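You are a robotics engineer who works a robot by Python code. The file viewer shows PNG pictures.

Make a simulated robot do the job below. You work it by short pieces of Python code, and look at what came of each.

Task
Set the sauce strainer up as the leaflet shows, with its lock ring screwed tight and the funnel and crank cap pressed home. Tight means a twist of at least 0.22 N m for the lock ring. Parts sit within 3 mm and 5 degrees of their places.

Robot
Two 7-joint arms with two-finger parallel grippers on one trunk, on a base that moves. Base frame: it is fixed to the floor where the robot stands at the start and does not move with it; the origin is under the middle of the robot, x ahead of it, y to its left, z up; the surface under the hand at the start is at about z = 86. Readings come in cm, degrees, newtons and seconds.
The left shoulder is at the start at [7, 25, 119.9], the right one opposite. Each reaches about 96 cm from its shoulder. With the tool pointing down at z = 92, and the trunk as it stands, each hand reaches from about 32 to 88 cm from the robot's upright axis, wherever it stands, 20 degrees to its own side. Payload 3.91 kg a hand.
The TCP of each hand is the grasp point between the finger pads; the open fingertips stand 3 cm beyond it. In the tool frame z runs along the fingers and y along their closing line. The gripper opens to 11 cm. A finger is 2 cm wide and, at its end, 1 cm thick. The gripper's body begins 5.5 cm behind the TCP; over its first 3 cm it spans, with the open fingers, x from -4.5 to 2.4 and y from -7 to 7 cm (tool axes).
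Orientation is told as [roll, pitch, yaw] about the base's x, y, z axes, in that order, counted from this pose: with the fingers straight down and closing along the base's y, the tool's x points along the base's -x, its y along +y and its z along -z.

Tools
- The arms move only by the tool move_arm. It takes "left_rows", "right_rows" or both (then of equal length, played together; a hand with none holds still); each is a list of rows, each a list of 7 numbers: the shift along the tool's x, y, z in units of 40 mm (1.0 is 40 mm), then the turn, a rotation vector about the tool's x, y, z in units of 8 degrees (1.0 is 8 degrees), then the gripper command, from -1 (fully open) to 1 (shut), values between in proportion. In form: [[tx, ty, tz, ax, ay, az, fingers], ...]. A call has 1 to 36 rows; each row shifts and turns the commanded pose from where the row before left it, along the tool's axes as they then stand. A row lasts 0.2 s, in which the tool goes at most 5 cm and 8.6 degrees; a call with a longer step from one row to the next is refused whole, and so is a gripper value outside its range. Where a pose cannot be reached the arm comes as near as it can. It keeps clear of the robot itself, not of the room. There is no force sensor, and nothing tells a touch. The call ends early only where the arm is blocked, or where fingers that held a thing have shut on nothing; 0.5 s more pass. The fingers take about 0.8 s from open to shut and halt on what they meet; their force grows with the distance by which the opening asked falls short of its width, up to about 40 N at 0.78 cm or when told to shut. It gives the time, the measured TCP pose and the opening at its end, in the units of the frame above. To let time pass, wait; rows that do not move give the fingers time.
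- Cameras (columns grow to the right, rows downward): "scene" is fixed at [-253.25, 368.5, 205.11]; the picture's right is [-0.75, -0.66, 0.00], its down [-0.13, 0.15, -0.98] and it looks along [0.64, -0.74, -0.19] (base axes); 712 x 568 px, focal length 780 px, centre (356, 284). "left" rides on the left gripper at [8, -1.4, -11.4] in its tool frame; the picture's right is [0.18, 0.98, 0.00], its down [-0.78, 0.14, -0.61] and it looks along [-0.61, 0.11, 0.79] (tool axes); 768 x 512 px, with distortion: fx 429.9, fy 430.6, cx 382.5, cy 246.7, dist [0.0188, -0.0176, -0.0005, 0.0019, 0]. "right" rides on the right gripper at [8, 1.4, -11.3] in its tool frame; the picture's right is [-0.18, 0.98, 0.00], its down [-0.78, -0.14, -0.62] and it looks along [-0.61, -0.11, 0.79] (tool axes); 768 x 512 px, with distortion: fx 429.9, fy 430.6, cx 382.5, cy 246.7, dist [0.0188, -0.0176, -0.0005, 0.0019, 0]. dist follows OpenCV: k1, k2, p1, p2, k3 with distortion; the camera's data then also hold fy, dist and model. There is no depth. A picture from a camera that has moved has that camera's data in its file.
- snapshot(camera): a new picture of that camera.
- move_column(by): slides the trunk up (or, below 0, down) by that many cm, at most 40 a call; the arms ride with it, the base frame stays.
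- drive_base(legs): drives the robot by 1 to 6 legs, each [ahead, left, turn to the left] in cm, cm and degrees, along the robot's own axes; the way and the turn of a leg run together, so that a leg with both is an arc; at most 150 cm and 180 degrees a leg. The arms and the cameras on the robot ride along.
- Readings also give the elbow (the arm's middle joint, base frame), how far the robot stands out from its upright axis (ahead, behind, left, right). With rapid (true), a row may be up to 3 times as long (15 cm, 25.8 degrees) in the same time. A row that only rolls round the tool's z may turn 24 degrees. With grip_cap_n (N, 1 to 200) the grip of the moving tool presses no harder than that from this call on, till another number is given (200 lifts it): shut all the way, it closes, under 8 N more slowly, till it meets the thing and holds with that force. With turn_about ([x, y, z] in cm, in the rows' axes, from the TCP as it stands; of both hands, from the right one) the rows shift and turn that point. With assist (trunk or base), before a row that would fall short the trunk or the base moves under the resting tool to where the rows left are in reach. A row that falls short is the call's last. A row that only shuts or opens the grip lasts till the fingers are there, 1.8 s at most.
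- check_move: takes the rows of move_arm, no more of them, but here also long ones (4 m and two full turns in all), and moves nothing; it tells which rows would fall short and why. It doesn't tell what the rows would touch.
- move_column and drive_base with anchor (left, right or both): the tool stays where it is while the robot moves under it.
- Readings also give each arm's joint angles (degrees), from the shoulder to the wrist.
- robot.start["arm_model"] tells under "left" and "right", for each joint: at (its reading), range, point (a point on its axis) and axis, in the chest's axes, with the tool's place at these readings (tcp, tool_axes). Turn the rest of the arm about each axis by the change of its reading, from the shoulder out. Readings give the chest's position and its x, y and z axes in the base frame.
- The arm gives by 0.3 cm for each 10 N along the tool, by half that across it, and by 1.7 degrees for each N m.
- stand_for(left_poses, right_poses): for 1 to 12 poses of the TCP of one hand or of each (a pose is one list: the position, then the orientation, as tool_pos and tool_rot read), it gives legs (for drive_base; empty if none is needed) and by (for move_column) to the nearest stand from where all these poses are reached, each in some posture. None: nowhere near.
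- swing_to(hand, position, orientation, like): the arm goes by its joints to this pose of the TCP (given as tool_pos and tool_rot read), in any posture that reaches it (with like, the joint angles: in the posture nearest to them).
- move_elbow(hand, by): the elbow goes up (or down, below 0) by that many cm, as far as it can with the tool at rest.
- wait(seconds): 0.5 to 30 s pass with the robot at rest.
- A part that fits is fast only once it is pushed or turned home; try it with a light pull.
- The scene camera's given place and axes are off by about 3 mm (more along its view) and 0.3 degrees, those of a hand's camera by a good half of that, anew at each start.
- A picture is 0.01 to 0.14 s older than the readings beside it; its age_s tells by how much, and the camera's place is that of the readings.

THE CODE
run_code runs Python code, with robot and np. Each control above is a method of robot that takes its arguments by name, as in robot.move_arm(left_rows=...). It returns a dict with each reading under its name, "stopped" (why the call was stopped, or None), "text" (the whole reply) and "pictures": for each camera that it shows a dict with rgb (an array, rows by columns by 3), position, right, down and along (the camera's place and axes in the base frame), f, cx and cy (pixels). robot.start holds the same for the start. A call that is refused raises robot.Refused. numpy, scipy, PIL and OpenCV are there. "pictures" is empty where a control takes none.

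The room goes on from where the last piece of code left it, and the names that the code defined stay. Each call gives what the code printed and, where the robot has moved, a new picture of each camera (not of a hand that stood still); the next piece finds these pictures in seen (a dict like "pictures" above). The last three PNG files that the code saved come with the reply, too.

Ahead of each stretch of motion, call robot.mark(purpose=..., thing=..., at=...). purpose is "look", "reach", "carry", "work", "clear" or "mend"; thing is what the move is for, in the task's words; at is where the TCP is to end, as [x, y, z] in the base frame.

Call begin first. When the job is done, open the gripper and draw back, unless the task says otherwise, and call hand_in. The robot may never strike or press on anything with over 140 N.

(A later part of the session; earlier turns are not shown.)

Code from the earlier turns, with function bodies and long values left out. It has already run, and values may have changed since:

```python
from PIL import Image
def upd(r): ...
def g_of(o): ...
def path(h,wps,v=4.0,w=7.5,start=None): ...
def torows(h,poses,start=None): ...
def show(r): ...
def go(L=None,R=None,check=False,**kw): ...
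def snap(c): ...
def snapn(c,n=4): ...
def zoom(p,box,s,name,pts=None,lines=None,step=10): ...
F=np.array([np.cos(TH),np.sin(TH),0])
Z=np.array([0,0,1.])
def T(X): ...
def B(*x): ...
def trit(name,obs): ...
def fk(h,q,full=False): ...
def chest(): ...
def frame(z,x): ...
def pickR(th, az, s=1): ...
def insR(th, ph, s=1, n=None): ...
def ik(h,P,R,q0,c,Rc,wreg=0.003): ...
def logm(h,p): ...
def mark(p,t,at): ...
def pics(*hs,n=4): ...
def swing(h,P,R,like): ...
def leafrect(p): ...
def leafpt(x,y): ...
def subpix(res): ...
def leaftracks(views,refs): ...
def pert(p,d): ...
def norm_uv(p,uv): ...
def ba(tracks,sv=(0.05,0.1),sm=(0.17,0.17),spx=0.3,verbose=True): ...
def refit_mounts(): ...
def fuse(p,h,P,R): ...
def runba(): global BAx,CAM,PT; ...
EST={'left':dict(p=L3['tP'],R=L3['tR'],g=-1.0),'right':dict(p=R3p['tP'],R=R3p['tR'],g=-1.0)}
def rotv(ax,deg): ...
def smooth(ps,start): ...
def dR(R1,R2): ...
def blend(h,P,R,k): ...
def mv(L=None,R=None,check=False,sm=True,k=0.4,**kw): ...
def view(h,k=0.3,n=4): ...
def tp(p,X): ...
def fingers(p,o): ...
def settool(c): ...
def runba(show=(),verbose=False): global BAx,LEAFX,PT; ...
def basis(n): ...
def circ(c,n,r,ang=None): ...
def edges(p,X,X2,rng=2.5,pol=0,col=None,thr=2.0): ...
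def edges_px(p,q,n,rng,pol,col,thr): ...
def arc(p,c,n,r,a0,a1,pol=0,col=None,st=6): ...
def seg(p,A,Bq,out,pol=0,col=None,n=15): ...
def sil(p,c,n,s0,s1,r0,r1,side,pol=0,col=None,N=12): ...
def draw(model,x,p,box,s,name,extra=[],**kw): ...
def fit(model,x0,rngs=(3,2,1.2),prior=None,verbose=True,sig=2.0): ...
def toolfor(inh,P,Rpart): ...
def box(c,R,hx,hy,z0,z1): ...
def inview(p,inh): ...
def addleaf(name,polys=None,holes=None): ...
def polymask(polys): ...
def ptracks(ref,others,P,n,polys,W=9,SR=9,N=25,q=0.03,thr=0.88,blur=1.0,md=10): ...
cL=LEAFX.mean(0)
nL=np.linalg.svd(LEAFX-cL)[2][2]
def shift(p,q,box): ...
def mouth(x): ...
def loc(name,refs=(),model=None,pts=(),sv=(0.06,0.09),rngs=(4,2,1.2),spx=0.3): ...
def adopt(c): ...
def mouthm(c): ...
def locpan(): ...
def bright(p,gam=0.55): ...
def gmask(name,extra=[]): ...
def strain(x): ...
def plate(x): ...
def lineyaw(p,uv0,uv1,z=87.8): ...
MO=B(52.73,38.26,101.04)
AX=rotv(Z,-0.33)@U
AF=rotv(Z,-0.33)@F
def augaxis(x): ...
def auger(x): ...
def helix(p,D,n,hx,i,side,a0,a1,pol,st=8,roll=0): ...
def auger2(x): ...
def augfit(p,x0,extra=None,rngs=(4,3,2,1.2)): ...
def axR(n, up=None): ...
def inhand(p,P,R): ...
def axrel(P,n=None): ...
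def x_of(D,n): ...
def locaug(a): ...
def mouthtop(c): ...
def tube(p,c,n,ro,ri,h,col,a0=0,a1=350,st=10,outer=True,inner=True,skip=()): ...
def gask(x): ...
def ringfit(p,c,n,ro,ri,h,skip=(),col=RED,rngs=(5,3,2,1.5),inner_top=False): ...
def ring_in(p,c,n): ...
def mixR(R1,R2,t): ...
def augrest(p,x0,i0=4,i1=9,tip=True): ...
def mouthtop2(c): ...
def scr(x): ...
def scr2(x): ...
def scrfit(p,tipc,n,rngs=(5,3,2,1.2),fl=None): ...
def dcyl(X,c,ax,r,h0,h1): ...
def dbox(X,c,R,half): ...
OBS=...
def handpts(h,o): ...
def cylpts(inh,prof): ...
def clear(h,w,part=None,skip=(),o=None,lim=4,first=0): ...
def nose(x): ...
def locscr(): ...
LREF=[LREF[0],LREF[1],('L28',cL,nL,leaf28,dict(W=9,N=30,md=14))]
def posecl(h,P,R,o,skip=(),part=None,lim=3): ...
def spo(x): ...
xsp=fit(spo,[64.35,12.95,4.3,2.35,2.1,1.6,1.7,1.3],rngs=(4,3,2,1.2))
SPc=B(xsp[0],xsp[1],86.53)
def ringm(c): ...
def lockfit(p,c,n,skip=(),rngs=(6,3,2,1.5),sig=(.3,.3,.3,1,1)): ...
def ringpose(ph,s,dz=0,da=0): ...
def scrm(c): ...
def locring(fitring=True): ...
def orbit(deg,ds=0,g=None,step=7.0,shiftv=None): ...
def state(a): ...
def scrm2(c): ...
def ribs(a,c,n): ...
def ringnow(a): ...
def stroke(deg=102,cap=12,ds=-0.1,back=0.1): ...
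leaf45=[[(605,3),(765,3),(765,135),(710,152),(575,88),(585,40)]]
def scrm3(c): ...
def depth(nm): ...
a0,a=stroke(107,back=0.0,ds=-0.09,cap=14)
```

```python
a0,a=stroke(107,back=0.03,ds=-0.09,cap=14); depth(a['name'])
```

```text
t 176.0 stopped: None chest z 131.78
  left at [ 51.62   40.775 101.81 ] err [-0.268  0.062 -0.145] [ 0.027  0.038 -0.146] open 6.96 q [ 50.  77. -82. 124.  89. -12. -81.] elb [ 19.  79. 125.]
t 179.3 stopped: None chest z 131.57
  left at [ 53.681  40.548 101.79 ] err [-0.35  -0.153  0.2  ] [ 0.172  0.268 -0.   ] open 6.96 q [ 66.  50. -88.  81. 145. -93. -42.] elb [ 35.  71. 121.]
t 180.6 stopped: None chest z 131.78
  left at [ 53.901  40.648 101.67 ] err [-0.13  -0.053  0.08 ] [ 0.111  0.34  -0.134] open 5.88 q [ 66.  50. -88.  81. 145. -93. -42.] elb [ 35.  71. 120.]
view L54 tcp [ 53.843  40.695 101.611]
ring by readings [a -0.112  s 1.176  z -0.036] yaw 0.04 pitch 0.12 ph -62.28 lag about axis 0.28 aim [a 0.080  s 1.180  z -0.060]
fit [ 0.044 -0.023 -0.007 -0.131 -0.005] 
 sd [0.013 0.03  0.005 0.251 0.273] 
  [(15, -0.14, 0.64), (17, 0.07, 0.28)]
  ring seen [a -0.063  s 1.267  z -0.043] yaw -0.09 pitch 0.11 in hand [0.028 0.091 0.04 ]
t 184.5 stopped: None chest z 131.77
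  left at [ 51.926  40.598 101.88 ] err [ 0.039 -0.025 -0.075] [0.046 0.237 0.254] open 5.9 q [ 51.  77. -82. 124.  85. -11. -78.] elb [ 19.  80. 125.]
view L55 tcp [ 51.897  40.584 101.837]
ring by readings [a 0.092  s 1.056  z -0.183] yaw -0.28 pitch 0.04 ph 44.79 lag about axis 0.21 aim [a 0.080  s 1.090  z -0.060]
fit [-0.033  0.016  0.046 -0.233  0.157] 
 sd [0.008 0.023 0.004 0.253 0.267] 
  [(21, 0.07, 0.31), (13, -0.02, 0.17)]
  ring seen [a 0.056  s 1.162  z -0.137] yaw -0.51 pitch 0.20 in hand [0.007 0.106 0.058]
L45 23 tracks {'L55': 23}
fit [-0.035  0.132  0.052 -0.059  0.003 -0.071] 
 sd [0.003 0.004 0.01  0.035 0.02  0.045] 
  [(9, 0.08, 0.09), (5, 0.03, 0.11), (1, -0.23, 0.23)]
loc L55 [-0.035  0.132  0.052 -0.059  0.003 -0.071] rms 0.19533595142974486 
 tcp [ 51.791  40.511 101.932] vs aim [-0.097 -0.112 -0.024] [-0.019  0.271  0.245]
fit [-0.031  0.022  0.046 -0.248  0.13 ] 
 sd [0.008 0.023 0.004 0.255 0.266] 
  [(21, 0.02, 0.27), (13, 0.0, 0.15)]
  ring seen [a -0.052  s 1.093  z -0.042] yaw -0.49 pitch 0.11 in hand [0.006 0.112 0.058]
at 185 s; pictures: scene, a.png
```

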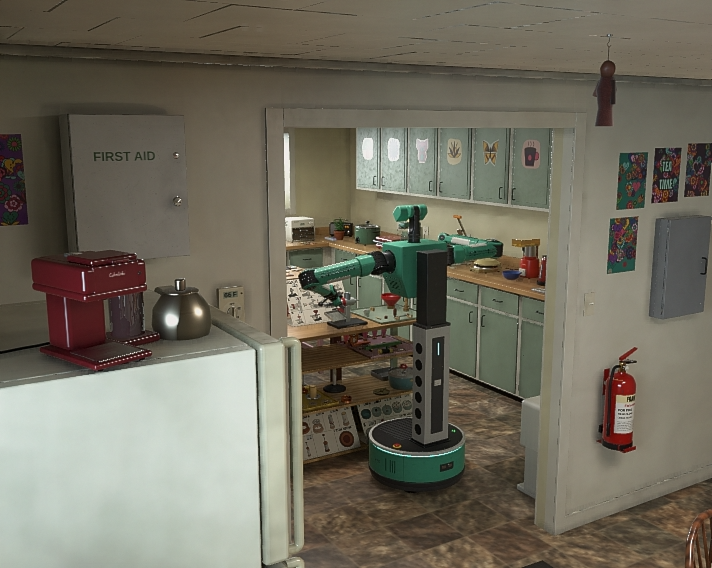

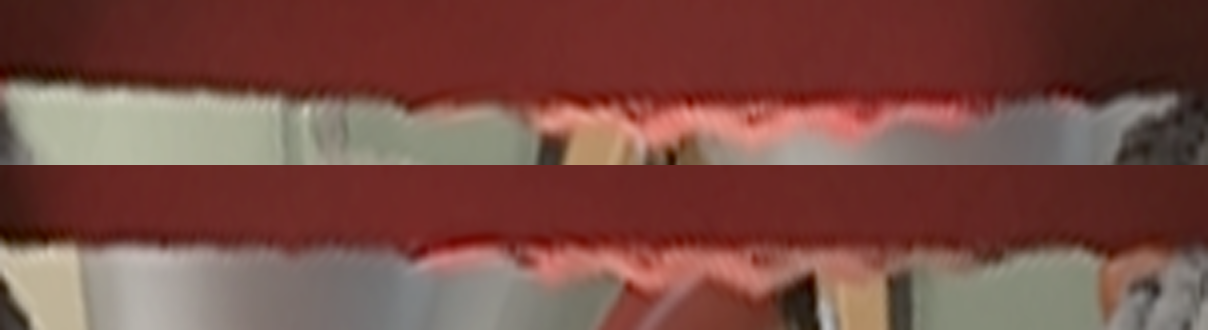

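```python
def stroke2(parts=(60,47),cap=14,back=0.0):
    e=EST['left']; deg=sum(parts)
    mv(L=[(e['p']+AX*back,None,g_of(6.5)),(None,None,g_of(6.9))],k=0,sm=False)
    mv(L=orbit(-deg,0,step=8.4),k=0)
    mv(L=[(None,None,1.0)],k=0,grip_cap_n=cap); a=view('left',k=0); state(a); I=[ringnow(a)]
    for d in parts:
        r=mv(L=orbit(d,-0.3*d/360*.7,step=6),k=0); a=view('left',k=0); state(a); I.append(ringnow(a))
        if r['stopped'] or dR(a['tR'],EST['left']['R'])@AX>1.1: break
    Image.fromarray(np.vstack(I)).save('a.png'); return a
a=stroke2()
```

```text
t 185.4 stopped: None chest z 131.7
  left at [ 51.623  40.629 101.93 ] err [-0.264  0.006 -0.025] [ 0.229  0.32  -0.145] open 6.9 q [ 51.  77. -82. 124.  87. -12. -79.] elb [ 19.  79. 125.]
t 188.8 stopped: None chest z 131.67
  left at [ 53.516  40.538 101.63 ] err [-0.514 -0.072  0.04 ] [-0.377  0.289  0.165] open 6.9 q [ 65.  50. -88.  81. 145. -93. -42.] elb [ 35.  71. 121.]
t 189.8 stopped: None chest z 131.64
  left at [ 53.811  40.4   101.55 ] err [-0.219 -0.211 -0.04 ] [-0.24   0.284  0.099] open 5.91 q [ 65.  50. -88.  81. 145. -93. -42.] elb [ 35.  70. 120.]
view L56 tcp [ 53.754  40.443 101.624]
ring by readings [a -0.196  s 0.917  z -0.016] yaw -0.09 pitch -0.15 ph -62.31 lag about axis 0.31 aim [a 0.080  s 1.090  z -0.060]
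fit [0.167 0.047 0.069 0.138 0.116] 
 sd [0.009 0.023 0.005 0.27  0.255] 
  [(19, -0.04, 0.21), (12, 0.11, 0.29)]
  ring seen [a -0.051  s 1.112  z 0.053] yaw 0.04 pitch -0.04 in hand [0.006 0.195 0.161]
t 192.8 stopped: None chest z 131.61
  left at [ 52.734  40.494 102.18 ] err [-0.164 -0.089 -0.15 ] [-0.027  0.05   0.257] open 5.91 q [ 63.  67. -82. 111. 116. -53. -65.] elb [ 25.  78. 124.]
view L57 tcp [ 52.731  40.504 102.214]
ring by readings [a -0.080  s 0.974  z -0.175] yaw -0.29 pitch -0.04 ph -1.99 lag about axis -0.01 aim [a 0.080  s 1.055  z -0.060]
fit [ 0.038  0.093  0.12   0.027 -0.163] 
 sd [0.007 0.02  0.005 0.271 0.22 ] 
  [(19, -0.14, 0.21), (17, 0.25, 0.25)]
  ring seen [a -0.072  s 1.174  z -0.055] yaw -0.26 pitch -0.21 in hand [0.004 0.2   0.12 ]
t 195.1 stopped: None chest z 131.67
  left at [ 51.755  40.44  101.9  ] err [-0.131 -0.12  -0.055] [-0.198  0.411  0.054] open 5.88 q [ 51.  76. -82. 124.  86. -11. -78.] elb [ 19.  80. 125.]
view L58 tcp [ 51.734  40.429 101.934]
ring by readings [a -0.075  s 0.894  z -0.082] yaw -0.09 pitch -0.20 ph 44.68 lag about axis 0.32 aim [a 0.080  s 1.028  z -0.060]
fit [ 0.048  0.094 -0.016 -0.189  0.035] 
 sd [0.006 0.019 0.004 0.254 0.267] 
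  [(18, -0.01, 0.12), (17, 0.12, 0.13)]
  ring seen [a -0.058  s 1.098  z -0.098] yaw -0.28 pitch -0.17 in hand [ 0.001  0.204 -0.023]
at 195 s; pictures: scene, a.png
```

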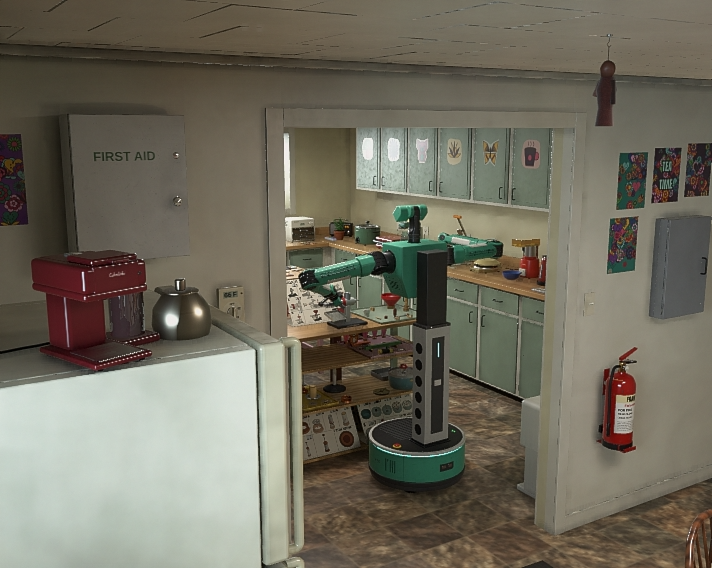

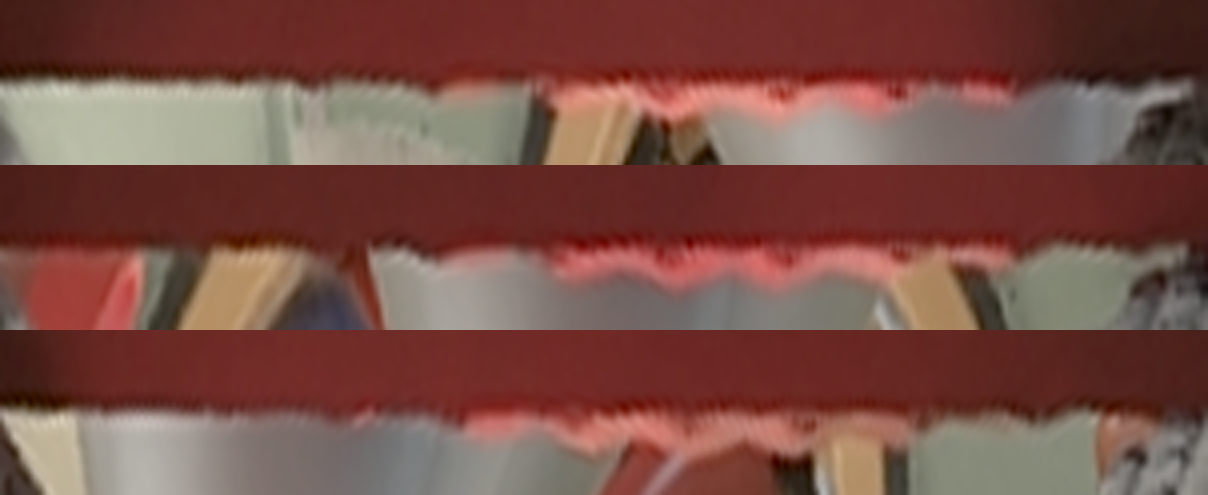

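```python
depth(a['name'])
zoom(bright(CAM['L55'],.7),(280,110,480,310),5,'a.png',step=20); zoom(bright(a,.7),(280,110,480,310),5,'b.png',step=20); Image.fromarray(a['rgb']).save('c.png')
```

```text
L45 22 tracks {'L58': 22}
fit [ 0.068  0.036  0.084 -0.036 -0.066 -0.067] 
 sd [0.003 0.004 0.01  0.037 0.02  0.046] 
  [(10, 0.03, 0.1), (4, -0.4, 0.44), (1, -0.3, 0.3)]
loc L58 [ 0.068  0.036  0.084 -0.036 -0.066 -0.067] rms 0.13188175595522927 
 tcp [ 51.761  40.348 101.999] vs aim [-0.126 -0.213  0.044] [-0.201  0.39   0.02 ]
fit [ 0.047  0.094 -0.016 -0.17   0.032] 
 sd [0.006 0.019 0.004 0.246 0.267] 
  [(18, -0.01, 0.12), (17, 0.12, 0.13)]
  ring seen [a -0.034  s 1.014  z -0.034] yaw -0.19 pitch -0.17 in hand [ 0.001  0.204 -0.023]
at 195 s; pictures: a.png, b.png, c.png
```

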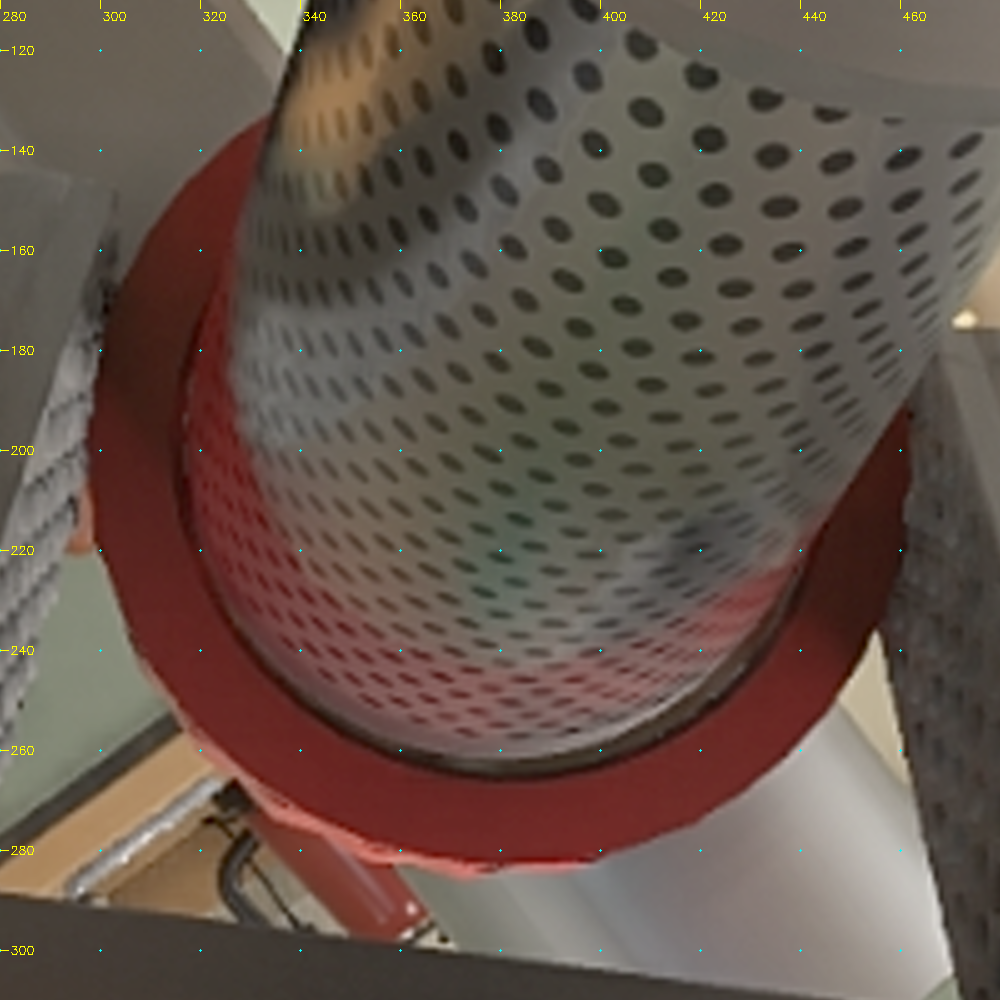

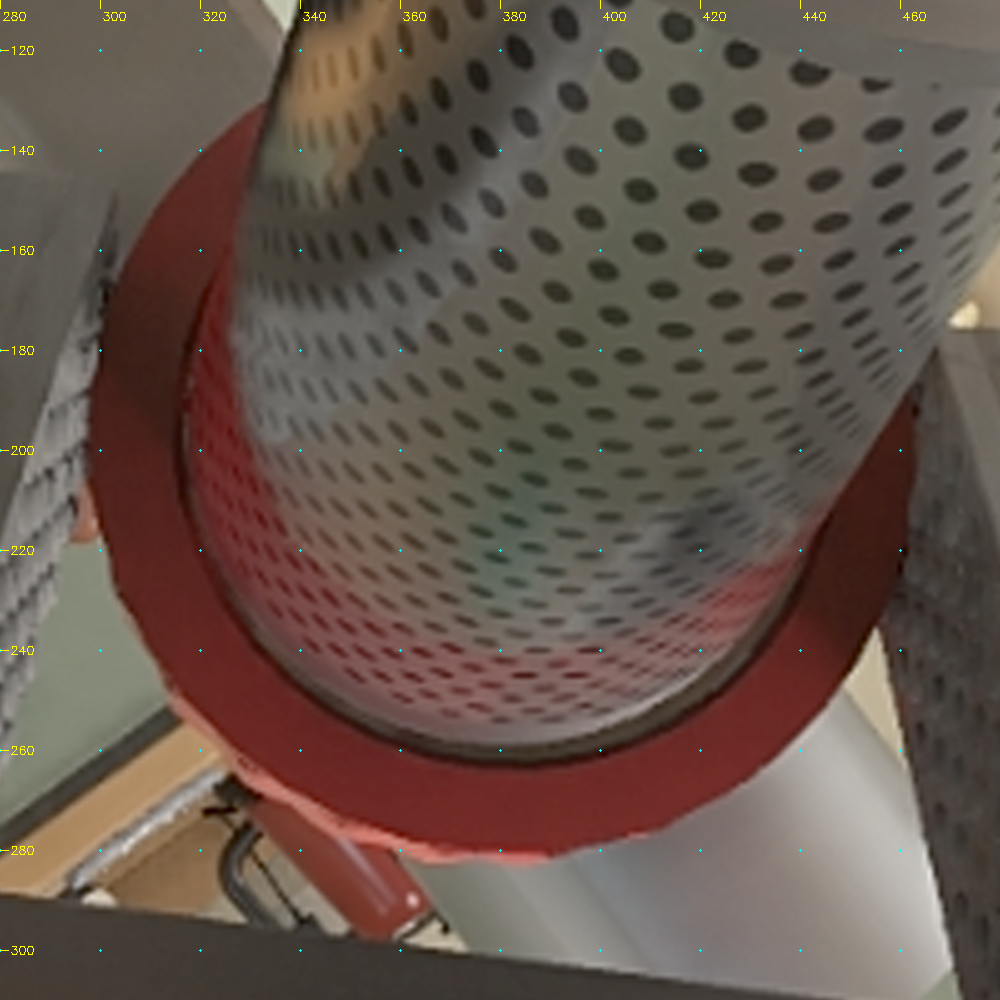

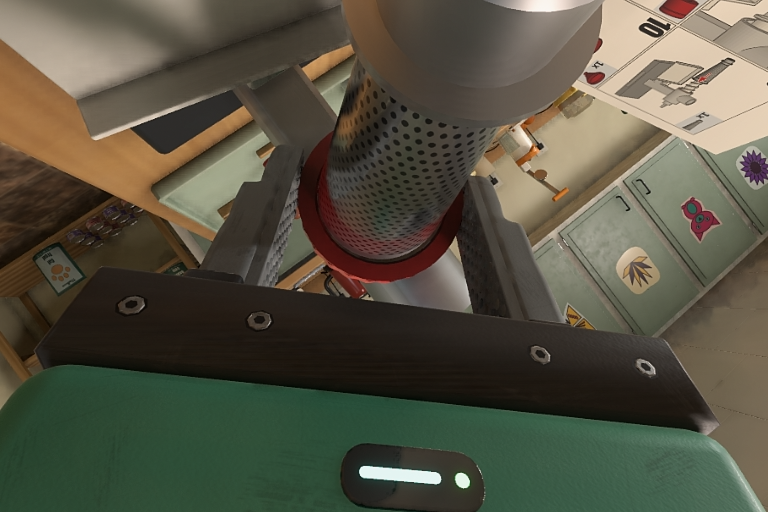

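```python
a58=CAM['L58']; I=[ringnow(a58)]
mv(L=[(None,None,1.0)]+orbit(2.5,0,step=1.3),k=0,grip_cap_n=25,sm=False); a=view('left',k=0); state(a); depth(a['name']); a=CAM[a['name']]; I.append(ringnow(a)); Image.fromarray(np.vstack(I)).save('a.png')
```

```text
fit [ 0.047  0.094 -0.016 -0.17   0.032] 
 sd [0.006 0.019 0.004 0.246 0.267] 
  [(18, -0.01, 0.12), (17, 0.12, 0.13)]
  ring seen [a -0.034  s 1.014  z -0.034] yaw -0.19 pitch -0.17 in hand [ 0.001  0.204 -0.023]
t 195.9 stopped: None chest z 131.6
  left at [ 51.711  40.447 101.85 ] err [-0.134 -0.113 -0.063] [-0.124  0.281  0.029] open 5.87 q [ 50.  77. -82. 124.  82.  -9. -77.] elb [ 19.  79. 125.]
view L59 tcp [ 51.738  40.422 101.889]
ring by readings [a -0.029  s 0.887  z -0.086] yaw -0.07 pitch -0.14 ph 47.22 lag about axis 0.28 aim [a 0.080  s 1.028  z -0.060]
L45 19 tracks {'L59': 19}
fit [ 0.029  0.04   0.075 -0.111 -0.053 -0.117] 
 sd [0.003 0.004 0.009 0.039 0.024 0.051] 
  [(11, 0.04, 0.13), (4, -0.16, 0.24), (1, -0.01, 0.01)]
loc L59 [ 0.029  0.04   0.075 -0.111 -0.053 -0.117] rms 0.2995216563583691 
 tcp [ 51.719  40.342 101.95 ] vs aim [-0.126 -0.219  0.036] [-0.204  0.39  -0.038]
fit [ 0.05   0.09  -0.015 -0.219  0.054] 
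 sd [0.007 0.021 0.004 0.272 0.269] 
  [(20, -0.08, 0.32), (17, 0.0, 0.13)]
  ring seen [a -0.031  s 1.005  z -0.041] yaw -0.18 pitch -0.15 in hand [ 0.003  0.201 -0.025]
fit [ 0.05   0.09  -0.015 -0.219  0.054] 
 sd [0.007 0.021 0.004 0.272 0.269] 
  [(20, -0.08, 0.32), (17, 0.0, 0.13)]
  ring seen [a -0.031  s 1.005  z -0.041] yaw -0.18 pitch -0.15 in hand [ 0.003  0.201 -0.025]
at 196 s; pictures: scene, a.png
```

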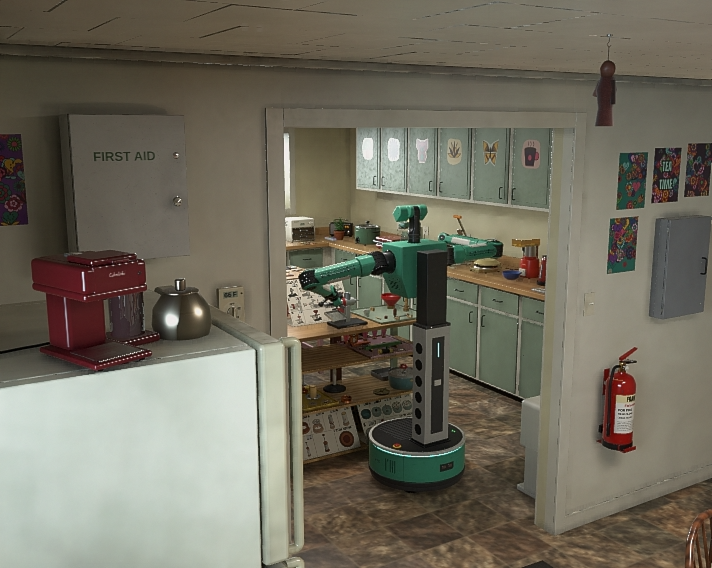

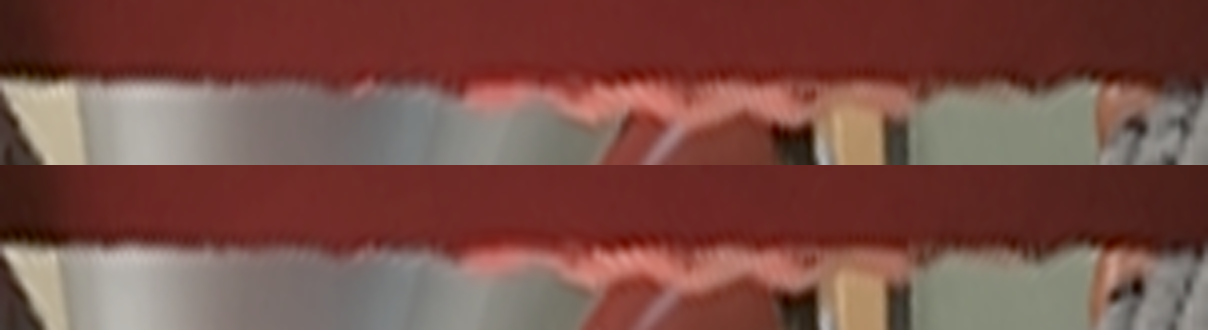

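```python
a=stroke2(parts=(25,25,25,25),cap=25,back=0.12)
```

```text
t 197.4 stopped: None chest z 131.71
  left at [ 51.642  40.468 102.12 ] err [-0.204 -0.213  0.207] [-0.124  0.281  0.029] open 6.88 q [ 50.  77. -82. 124.  83.  -9. -78.] elb [ 18.  80. 125.]
t 201.0 stopped: None chest z 131.66
  left at [ 53.499  40.491 101.92 ] err [-0.414 -0.178  0.139] [-0.097  0.137 -0.014] open 6.88 q [ 66.  53. -87.  86. 141. -87. -46.] elb [ 33.  72. 121.]
t 201.9 stopped: None chest z 131.62
  left at [ 53.561  40.594 101.69 ] err [-0.352 -0.075 -0.091] [-0.041  0.066  0.329] open 5.83 q [ 66.  53. -87.  86. 140. -87. -46.] elb [ 33.  72. 121.]
view L60 tcp [ 53.528  40.579 101.726]
ring by readings [a -0.299  s 1.050  z -0.114] yaw -0.30 pitch 0.01 ph -52.58 lag about axis 0.08 aim [a 0.080  s 1.148  z -0.060]
fit [ 0.102 -0.096  0.064 -0.21  -0.18 ] 
 sd [0.011 0.026 0.006 0.262 0.252] 
  [(17, -0.39, 0.41), (17, 0.23, 0.36)]
  ring seen [a -0.173  s 1.089  z -0.050] yaw -0.51 pitch -0.17 in hand [0.026 0.039 0.139]
t 203.5 stopped: None chest z 131.65
  left at [ 53.314  40.58  101.97 ] err [-0.158 -0.077 -0.196] [0.106 0.3   0.088] open 5.83 q [ 66.  60. -84.  98. 129. -72. -56.] elb [ 30.  75. 123.]
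view L61 tcp [ 53.294  40.53  102.017]
ring by readings [a -0.099  s 1.005  z -0.207] yaw -0.14 pitch 0.06 ph -27.76 lag about axis 0.26 aim [a 0.080  s 1.133  z -0.060]
fit [ 0.061 -0.104  0.095 -0.101 -0.258] 
 sd [0.011 0.028 0.006 0.286 0.263] 
  [(12, -0.32, 0.51), (16, 0.08, 0.16)]
  ring seen [a -0.010  s 1.024  z -0.113] yaw -0.24 pitch -0.19 in hand [0.035 0.019 0.126]
t 205.1 stopped: None chest z 131.65
  left at [ 52.68   40.466 102.22 ] err [-0.231 -0.179 -0.109] [0.049 0.19  0.221] open 5.83 q [ 64.  67. -83. 110. 117. -53. -65.] elb [ 26.  77. 124.]
view L62 tcp [ 52.695  40.495 102.173]
ring by readings [a -0.133  s 0.967  z -0.217] yaw -0.23 pitch 0.03 ph -2.66 lag about axis 0.16 aim [a 0.080  s 1.118  z -0.060]
fit [ 0.002 -0.03   0.21  -0.002 -0.116] 
 sd [0.007 0.02  0.004 0.254 0.23 ] 
  [(20, -0.12, 0.19), (19, 0.12, 0.13)]
  ring seen [a -0.123  s 1.039  z -0.007] yaw -0.24 pitch -0.09 in hand [0.001 0.072 0.21 ]
t 206.7 stopped: None chest z 131.76
  left at [ 52.234  40.485 102.1  ] err [-0.098 -0.15  -0.139] [0.012 0.507 0.204] open 5.83 q [ 58.  73. -82. 120. 103. -32. -73.] elb [ 21.  79. 125.]
view L63 tcp [ 52.205  40.447 102.097]
ring by readings [a -0.052  s 0.917  z -0.205] yaw -0.21 pitch -0.03 ph 22.02 lag about axis 0.48 aim [a 0.080  s 1.104  z -0.060]
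fit [-0.085 -0.029  0.191  0.021  0.048] 
 sd [0.007 0.024 0.004 0.265 0.25 ] 
  [(18, -0.1, 0.31), (17, 0.01, 0.03)]
  ring seen [a -0.124  s 0.964  z -0.014] yaw -0.19 pitch 0.02 in hand [0.005 0.047 0.204]
t 208.6 stopped: None chest z 131.69
  left at [ 51.911  40.478 101.8  ] err [ 0.066 -0.144 -0.113] [-0.124  0.281  0.229] open 5.83 q [ 50.  77. -83. 124.  84.  -9. -79.] elb [ 18.  80. 125.]
view L64 tcp [ 51.897  40.476 101.796]
ring by readings [a 0.131  s 0.942  z -0.177] yaw -0.15 pitch -0.23 ph 47.20 lag about axis 0.30 aim [a 0.080  s 1.089  z -0.060]
fit [-0.138  0.032  0.132  0.003  0.066] 
 sd [0.007 0.02  0.004 0.236 0.256] 
  [(20, -0.02, 0.14), (14, 0.31, 0.31)]
  ring seen [a -0.011  s 1.031  z -0.046] yaw -0.14 pitch -0.17 in hand [0.001 0.089 0.193]
at 209 s; pictures: scene, a.png
```

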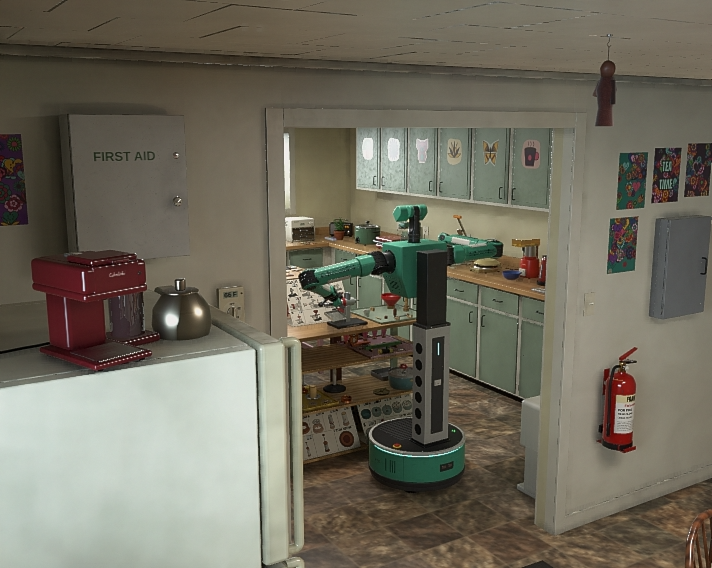

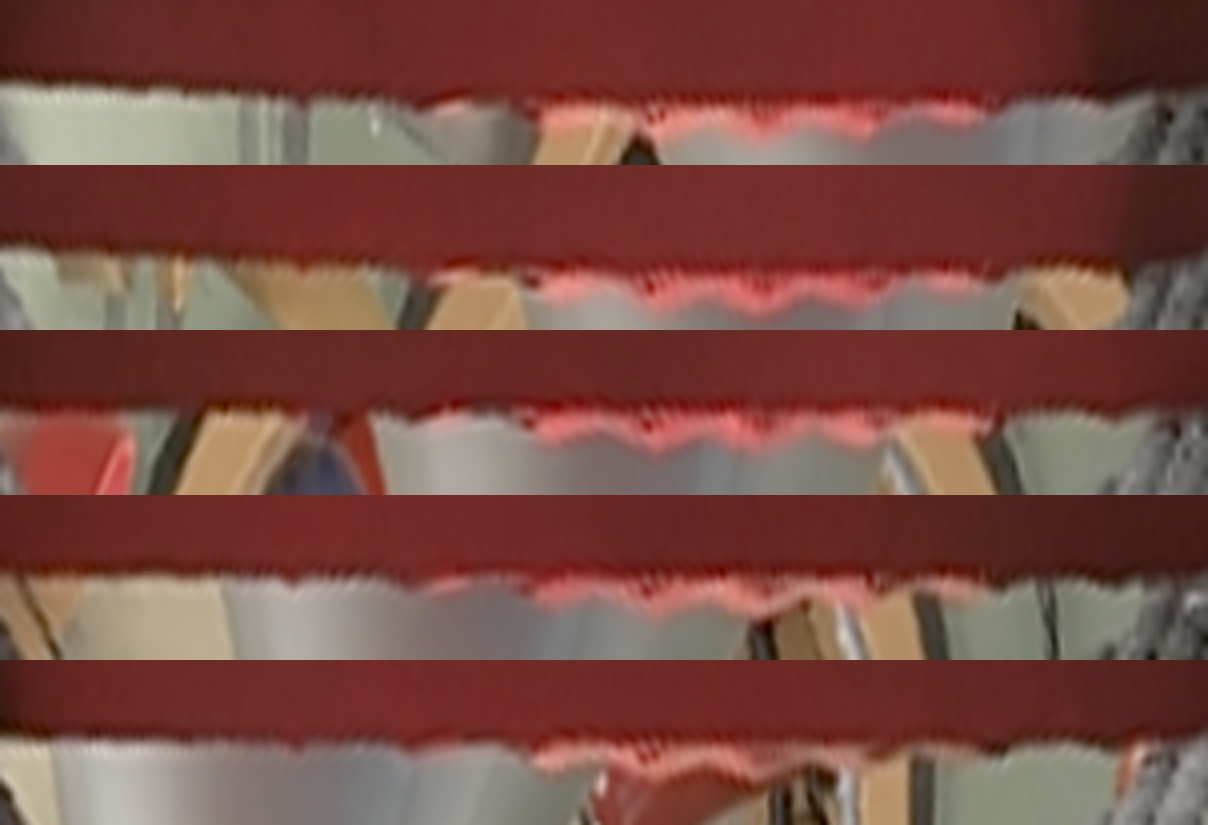

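```python
depth(a['name']); a=CAM[a['name']]
a2=loc(a['name'],[('L45',cL,nL,leaf45,dict(W=9,N=30,md=12))]); ringnow(a2); CAM[a['name']]=a
draw(lambda x:scrm3(a),0,a,(280,0,620,310),4,'c.png',step=20)
```

```text
L45 18 tracks {'L64': 18}
fit [-0.012 -0.11   0.103 -0.216 -0.086  0.039] 
 sd [0.003 0.006 0.011 0.041 0.025 0.052] 
  [(6, -0.6, 0.84), (4, -0.39, 0.58), (2, 0.08, 0.08)]
loc L64 [-0.012 -0.11   0.103 -0.216 -0.086  0.039] rms 0.13817832052609655 
 tcp [ 51.925  40.375 101.731] vs aim [ 0.079 -0.247 -0.182] [-0.334  0.249 -0.059]
fit [-0.138  0.032  0.132  0.016  0.061] 
 sd [0.007 0.02  0.004 0.236 0.255] 
  [(20, -0.02, 0.14), (14, 0.28, 0.28)]
  ring seen [a 0.015  s 0.924  z -0.108] yaw 0.07 pitch -0.27 in hand [0.001 0.088 0.193]
L45 18 tracks {'L64': 18}
loc L64 [-0.066  0.034  0.072 -0.076 -0.045 -0.069] rms 0.08668794049810385 
 tcp [ 51.817  40.389 101.786] vs aim [-0.028 -0.233 -0.127] [-0.271  0.368  0.063]
fit [-0.137  0.034  0.132 -0.     0.086] 
 sd [0.007 0.02  0.004 0.236 0.256] 
  [(20, -0.04, 0.14), (14, 0.31, 0.31)]
  ring seen [a -0.093  s 0.944  z -0.055] yaw -0.06 pitch -0.19 in hand [0.001 0.09  0.193]
at 209 s; pictures: c.png
```

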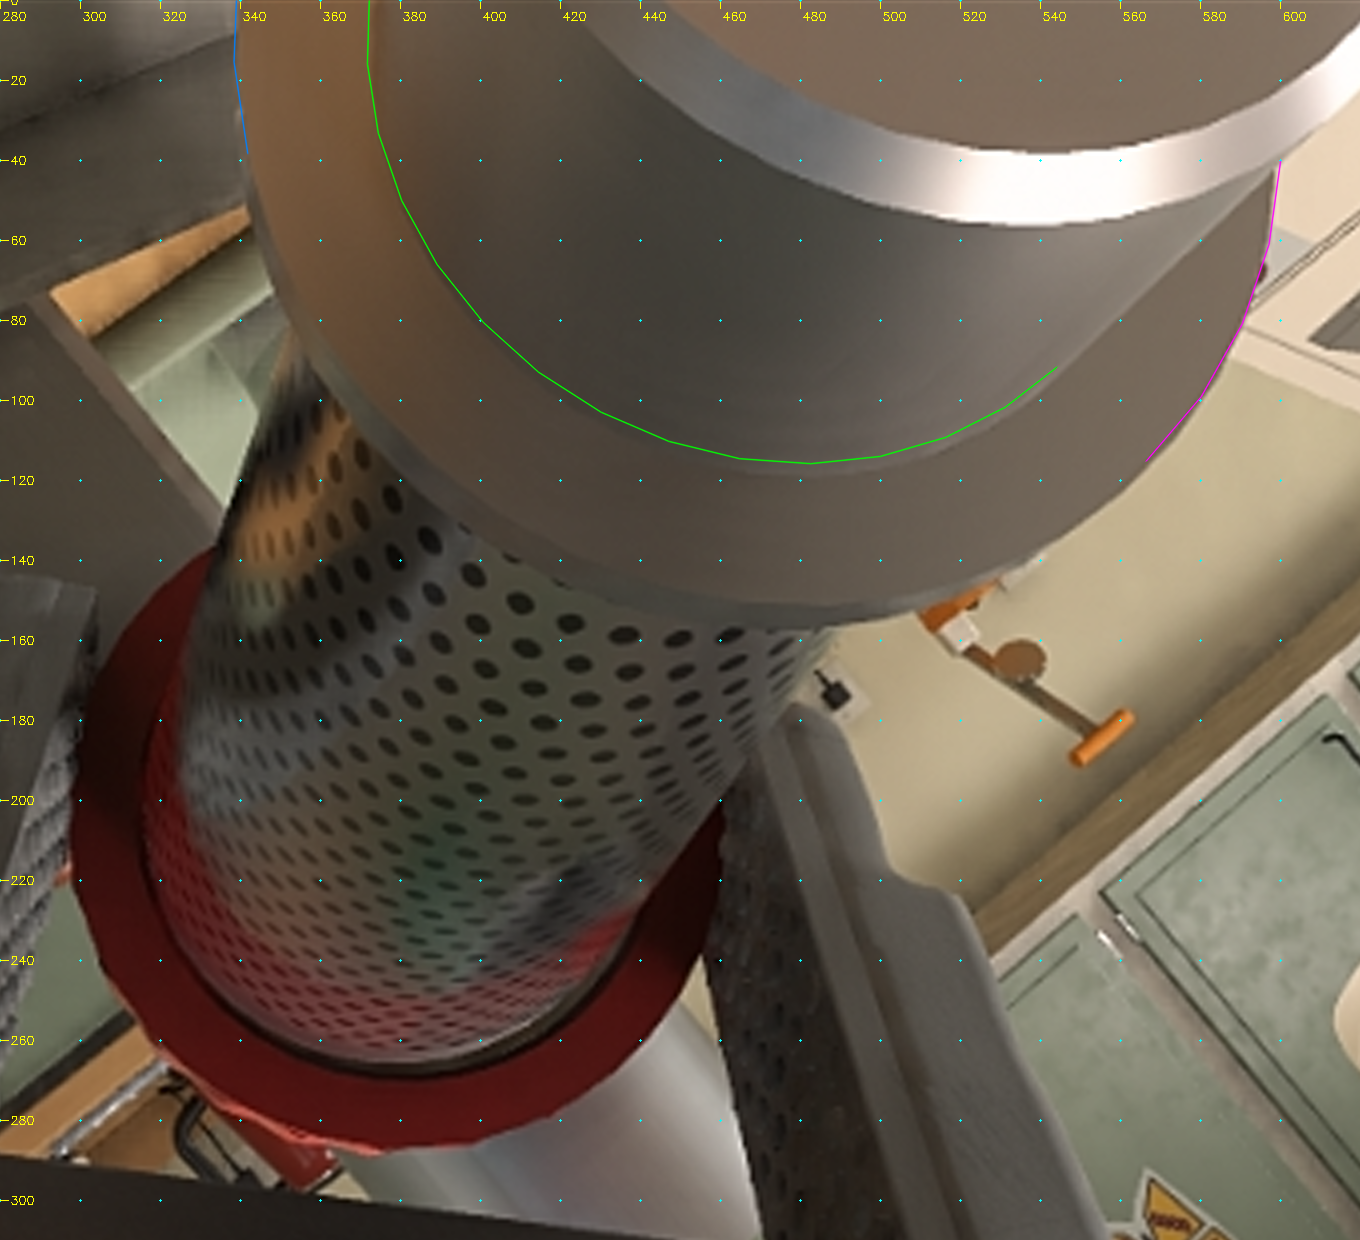

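```python
def turnparts(parts,I,lim=1.0):
    for d in parts:
        r=mv(L=orbit(d,-0.3*d/360*.7,step=6),k=0); a=view('left',k=0); state(a); I.append(ringnow(a))
        if r['stopped'] or dR(a['tR'],EST['left']['R'])@AX>lim: break
    Image.fromarray(np.vstack(I)).save('a.png'); return a
def regrip(deg,cap,sh):
    mv(L=[(None,None,g_of(6.5)),(None,None,g_of(7.0))],k=0,sm=False)
    mv(L=orbit(-deg,0,step=8.4,shiftv=sh),k=0)
    mv(L=[(None,None,1.0)],k=0,grip_cap_n=cap); a=view('left',k=0); state(a); return [ringnow(a)]
I=regrip(102,25,AF*0.12); a=turnparts((34,34,34),I)
```

```text
t 209.7 stopped: None chest z 131.82
  left at [ 51.316  40.607 102.22 ] err [-0.53  -0.015  0.307] [-0.203  0.342 -0.372] open 7.03 q [ 51.  77. -83. 125.  86.  -9. -81.] elb [ 18.  80. 125.]
t 213.1 stopped: None chest z 131.77
  left at [ 53.617  40.549 102.05 ] err [-0.442 -0.061  0.307] [-0.148 -0.044  0.113] open 7.03 q [ 66.  52. -86.  85. 142. -89. -45.] elb [ 34.  72. 121.]
t 213.8 stopped: None chest z 131.73
  left at [ 53.754  40.581 101.76 ] err [-0.306 -0.029  0.017] [0.262 0.403 0.172] open 5.88 q [ 66.  52. -87.  85. 141. -89. -45.] elb [ 34.  72. 121.]
view L65 tcp [ 53.792  40.545 101.789]
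ring by readings [a -0.067  s 1.021  z -0.012] yaw -0.24 pitch 0.20 ph -54.85 lag about axis 0.35 aim [a 0.200  s 1.089  z -0.060]
fit [-0.065 -0.152 -0.012  0.115 -0.228] 
 sd [0.01  0.024 0.005 0.261 0.239] 
  [(20, -0.29, 0.35), (19, 0.22, 0.29)]
  ring seen [a -0.083  s 0.957  z -0.023] yaw -0.12 pitch -0.03 in hand [-0.    -0.064 -0.02 ]
t 215.8 stopped: None chest z 131.54
  left at [ 53.189  40.614 102.33 ] err [-0.254  0.021  0.094] [0.176 0.222 0.34 ] open 5.91 q [ 65.  62. -83. 102. 125. -67. -58.] elb [ 28.  76. 123.]
view L66 tcp [ 53.182  40.542 102.323]
ring by readings [a -0.058  s 1.018  z 0.025] yaw -0.29 pitch 0.15 ph -20.71 lag about axis 0.21 aim [a 0.200  s 1.069  z -0.060]
fit [-0.045 -0.137 -0.025  0.123  0.127] 
 sd [0.007 0.02  0.004 0.245 0.202] 
  [(20, -0.09, 0.16), (19, 0.17, 0.23)]
  ring seen [a -0.060  s 0.973  z 0.000] yaw -0.17 pitch 0.28 in hand [ 0.006 -0.045 -0.024]
t 217.8 stopped: None chest z 131.94
  left at [ 52.581  40.582 102.42 ] err [-0.074  0.004  0.119] [0.082 1.721 0.221] open 5.89 q [ 61.  71. -82. 116. 109. -41. -70.] elb [ 23.  78. 125.]
view L67 tcp [ 52.393  40.505 102.399]
ring by readings [a -0.095  s 0.976  z 0.029] yaw -0.24 pitch 0.03 ph 11.81 lag about axis 1.69 aim [a 0.200  s 1.050  z -0.060]
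fit [-0.03  -0.124 -0.05   0.218 -0.365] 
 sd [0.007 0.021 0.004 0.258 0.203] 
  [(22, -0.1, 0.17), (18, 0.19, 0.21)]
  ring seen [a -0.086  s 0.949  z -0.020] yaw -0.03 pitch -0.34 in hand [-0.002 -0.027 -0.051]
at 218 s; pictures: scene, left, a.png
```

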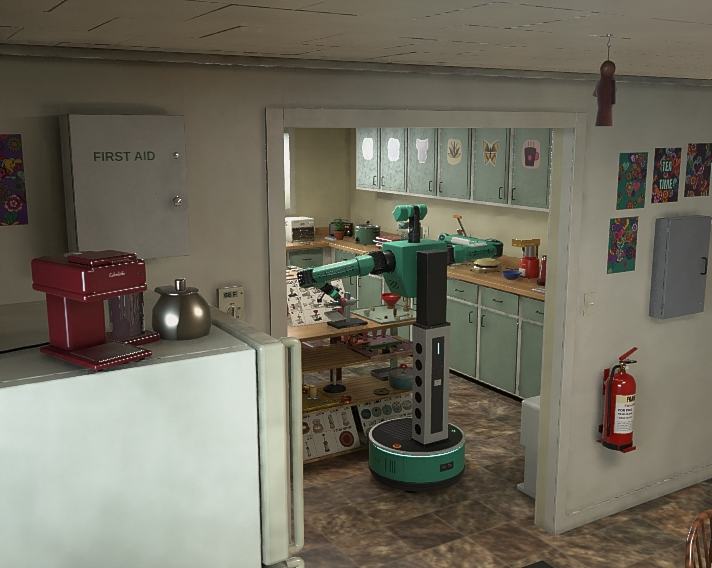

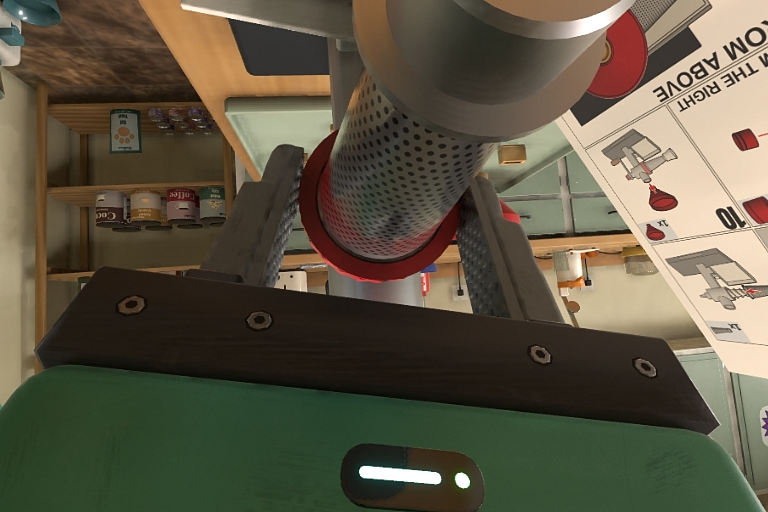

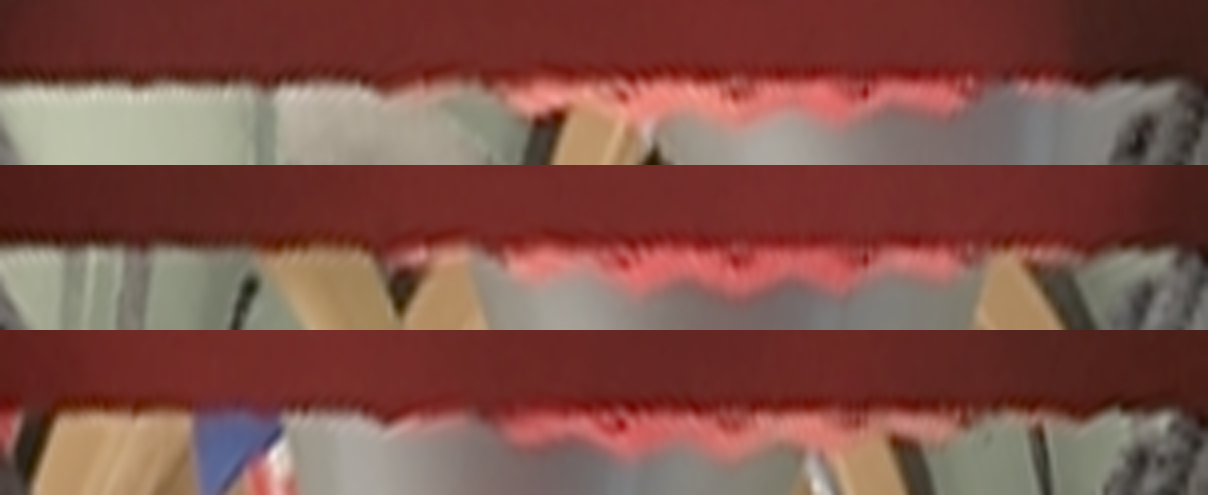

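```python
del OBS['ring']; OBS['lock']=lambda X:dcyl(X,MO,AX,3,-1,1)
p0=EST['left']['p'].copy(); R_0=EST['left']['R']
mark('clear','lock ring',B(50,48,110))
mv(L=[orbit(-1.3)[0][:2]+(g_of(6.4),),(None,None,g_of(7.3))],k=0.7,sm=False,grip_cap_n=200)
p0=EST['left']['p'].copy()
mv(L=[(p0-R_0[:,2]*4+Z*1,None,g_of(7.5),2),(B(50,49,110),None,g_of(7.5),3)],k=.6); a=view('left')
gmask(a['name']); a=l68=loc(a['name'],LREF)
c,n,m,x=lockfit(a,MO+AX*.9,AX,skip=[(200,345)]); print('ring',axrel(c,n)); draw(m,x,a,(320,0,520,260),5,'a.png',step=20,extra=[circ(B(52.71,34.78,106.54),Z,2.1)])
```

```text
t 218.8 stopped: None chest z 131.84
  left at [ 52.362  40.577 102.56 ] err [-0.322 -0.001  0.253] [-0.149  0.322  0.058] open 7.27 q [ 61.  71. -82. 116. 109. -41. -70.] elb [ 23.  79. 125.]
t 220.8 stopped: None chest z 131.84
  left at [ 49.917  49.032 109.97 ] err [-0.083  0.032 -0.03 ] [-0.029  0.167 -0.252] open 7.59 q [ 63.  84. -75. 118. 123. -53. -80.] elb [ 15.  81. 130.]
view L68 tcp [ 49.808  49.007 109.962]
L16 3 tracks {'L68': 3}
L23 20 tracks {'L68': 20}
L28 4 tracks {'L68': 4}
loc L68 [ 0.017  0.073 -0.042 -0.018 -0.015  0.071] rms 0.14876326697206244 
 tcp [ 49.812  49.042 110.044] vs aim [-0.063  0.033  0.07 ] [-0.025 -0.031 -0.088]
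fit [-0.035  0.034 -0.042  0.29  -0.951] 
 sd [0.011 0.062 0.021 0.393 0.393] 
  [(21, -0.09, 0.21), (18, 0.22, 0.22)]
ring [a -0.044  s 0.922  z -0.042] yaw 0.29 pitch -0.95
at 221 s; pictures: scene, left, a.png
```

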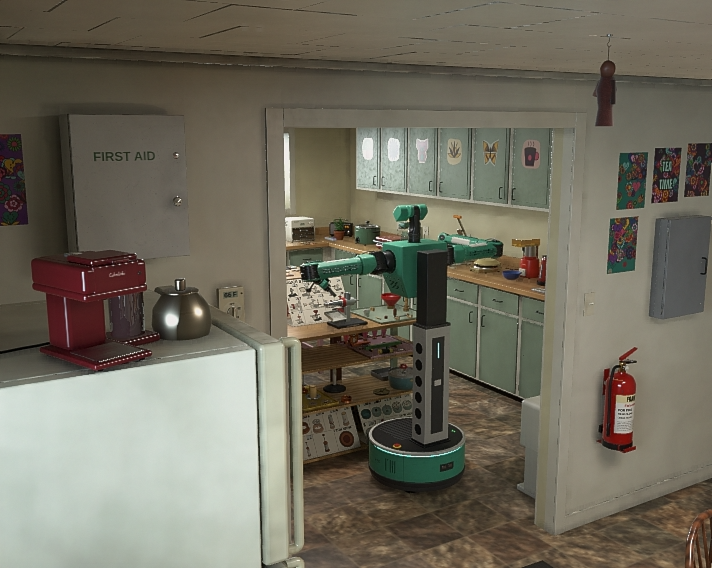

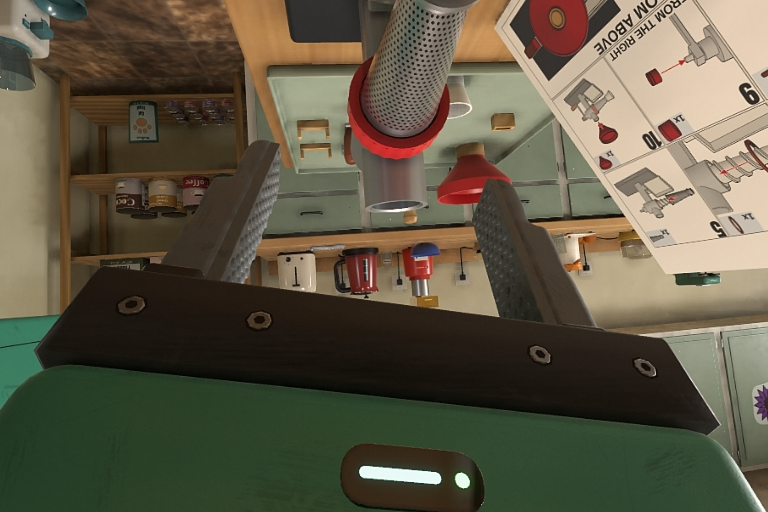

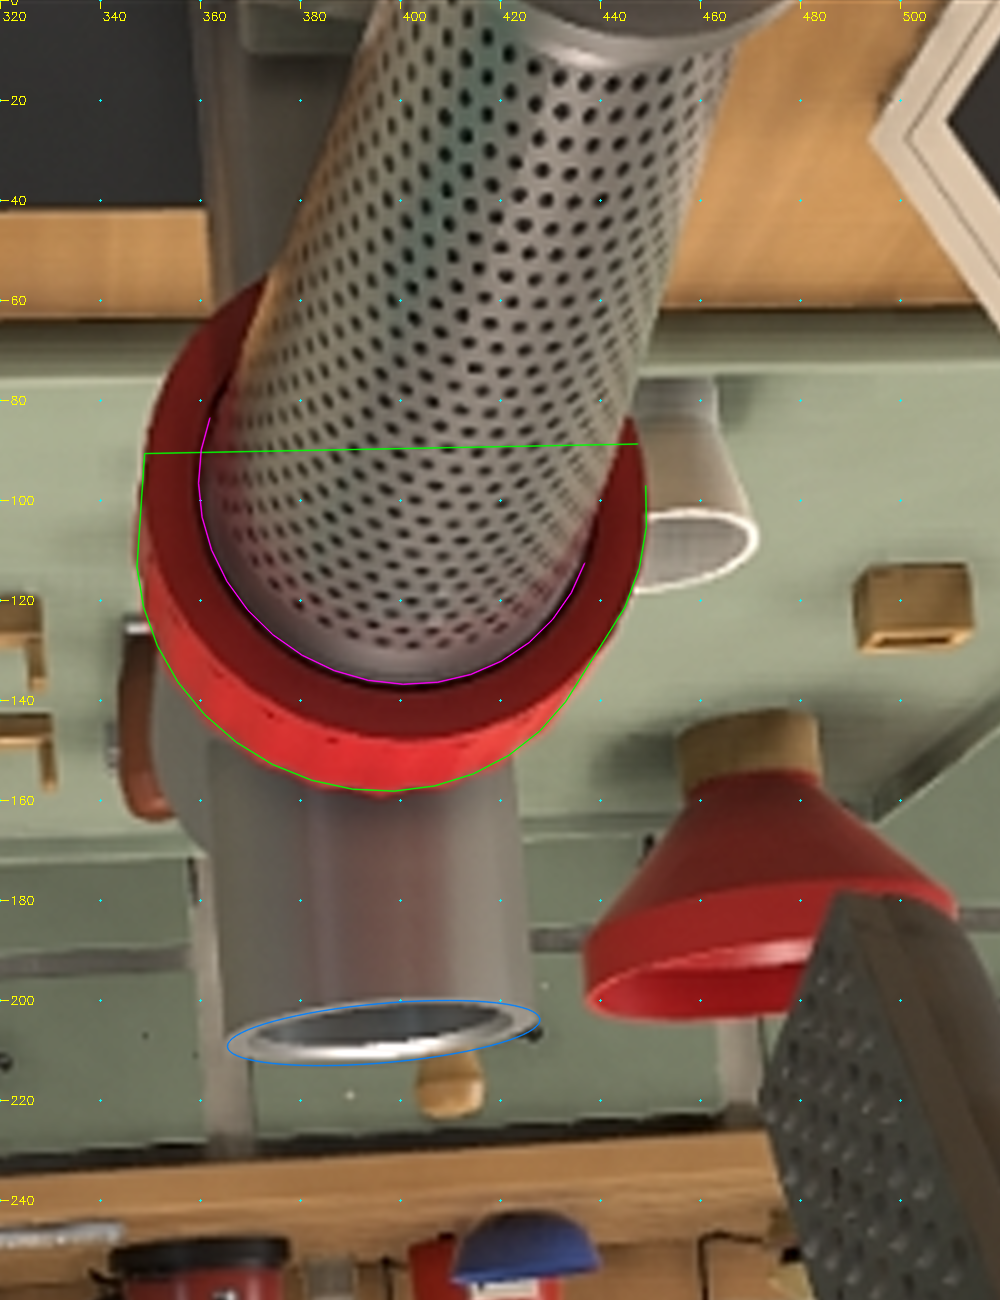

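```python
CF=np.array([-0.2,0,2.0]); Rf=pickR(45,-5); Pf=SPc+Z*(xsp[2]-0.08)-Rf@CF; R_0=EST['left']['R']
w=[(B(47,37,115),mixR(R_0,Rf,.3)),(B(52,16,112),mixR(R_0,Rf,.8)),(Pf+Z*8-F*2,Rf,g_of(6.0)),(Pf+Z*3.5,Rf,None,2)]
clear('left',w+[(Pf,Rf)]); t=mv(L=w+[(Pf,Rf)],check=True)
mark('reach','funnel',Pf)
mv(L=w,k=.6); a=view('left')
def spm(c): return [arc(c,SPc+Z*xsp[2],Z,xsp[3]-.015,0,350,-1,st=10),arc(c,SPc+Z*xsp[2],Z,xsp[4]+.015,0,350,1,st=10)]
a=l69=loc(a['name'],(),spm,rngs=(7,4,2,1.5),sv=(.1,.09)); draw(lambda x:spm(a),0,a,(290,130,460,300),7,'a.png',step=20)
```

```text
23 rows; near: {('hand', 'table'): (2.8, 22, [-1.0, 3.0, 3.0]), ('hand', 'spout'): (0.6, 22, [0.0, 3.0, 2.0])}
23 rows: every row is in reach
t 225.5 stopped: None chest z 131.66
  left at [63.019 13.155 95.74 ] err [ 0.068 -0.011  0.092] [ 0.079  0.093 -0.029] open 6.04 q [  78.   13. -111.  101.   26.  -74.  -77.] elb [ 49.  49. 123.]
view L69 tcp [63.015 13.177 95.754]
fit [ 0.199 -0.016  0.15  -0.001  0.057  0.003] 
 sd [0.029 0.029 0.017 0.086 0.085 0.09 ] 
  [(36, 0.01, 0.12), (34, -0.12, 0.12)]
loc L69 [ 0.199 -0.016  0.15  -0.001  0.057  0.003] rms None 
 tcp [63.057 12.948 95.634] vs aim [ 0.059 -0.223 -0.088] [-0.033  0.024 -0.039]
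at 226 s; pictures: scene, left, a.png
```

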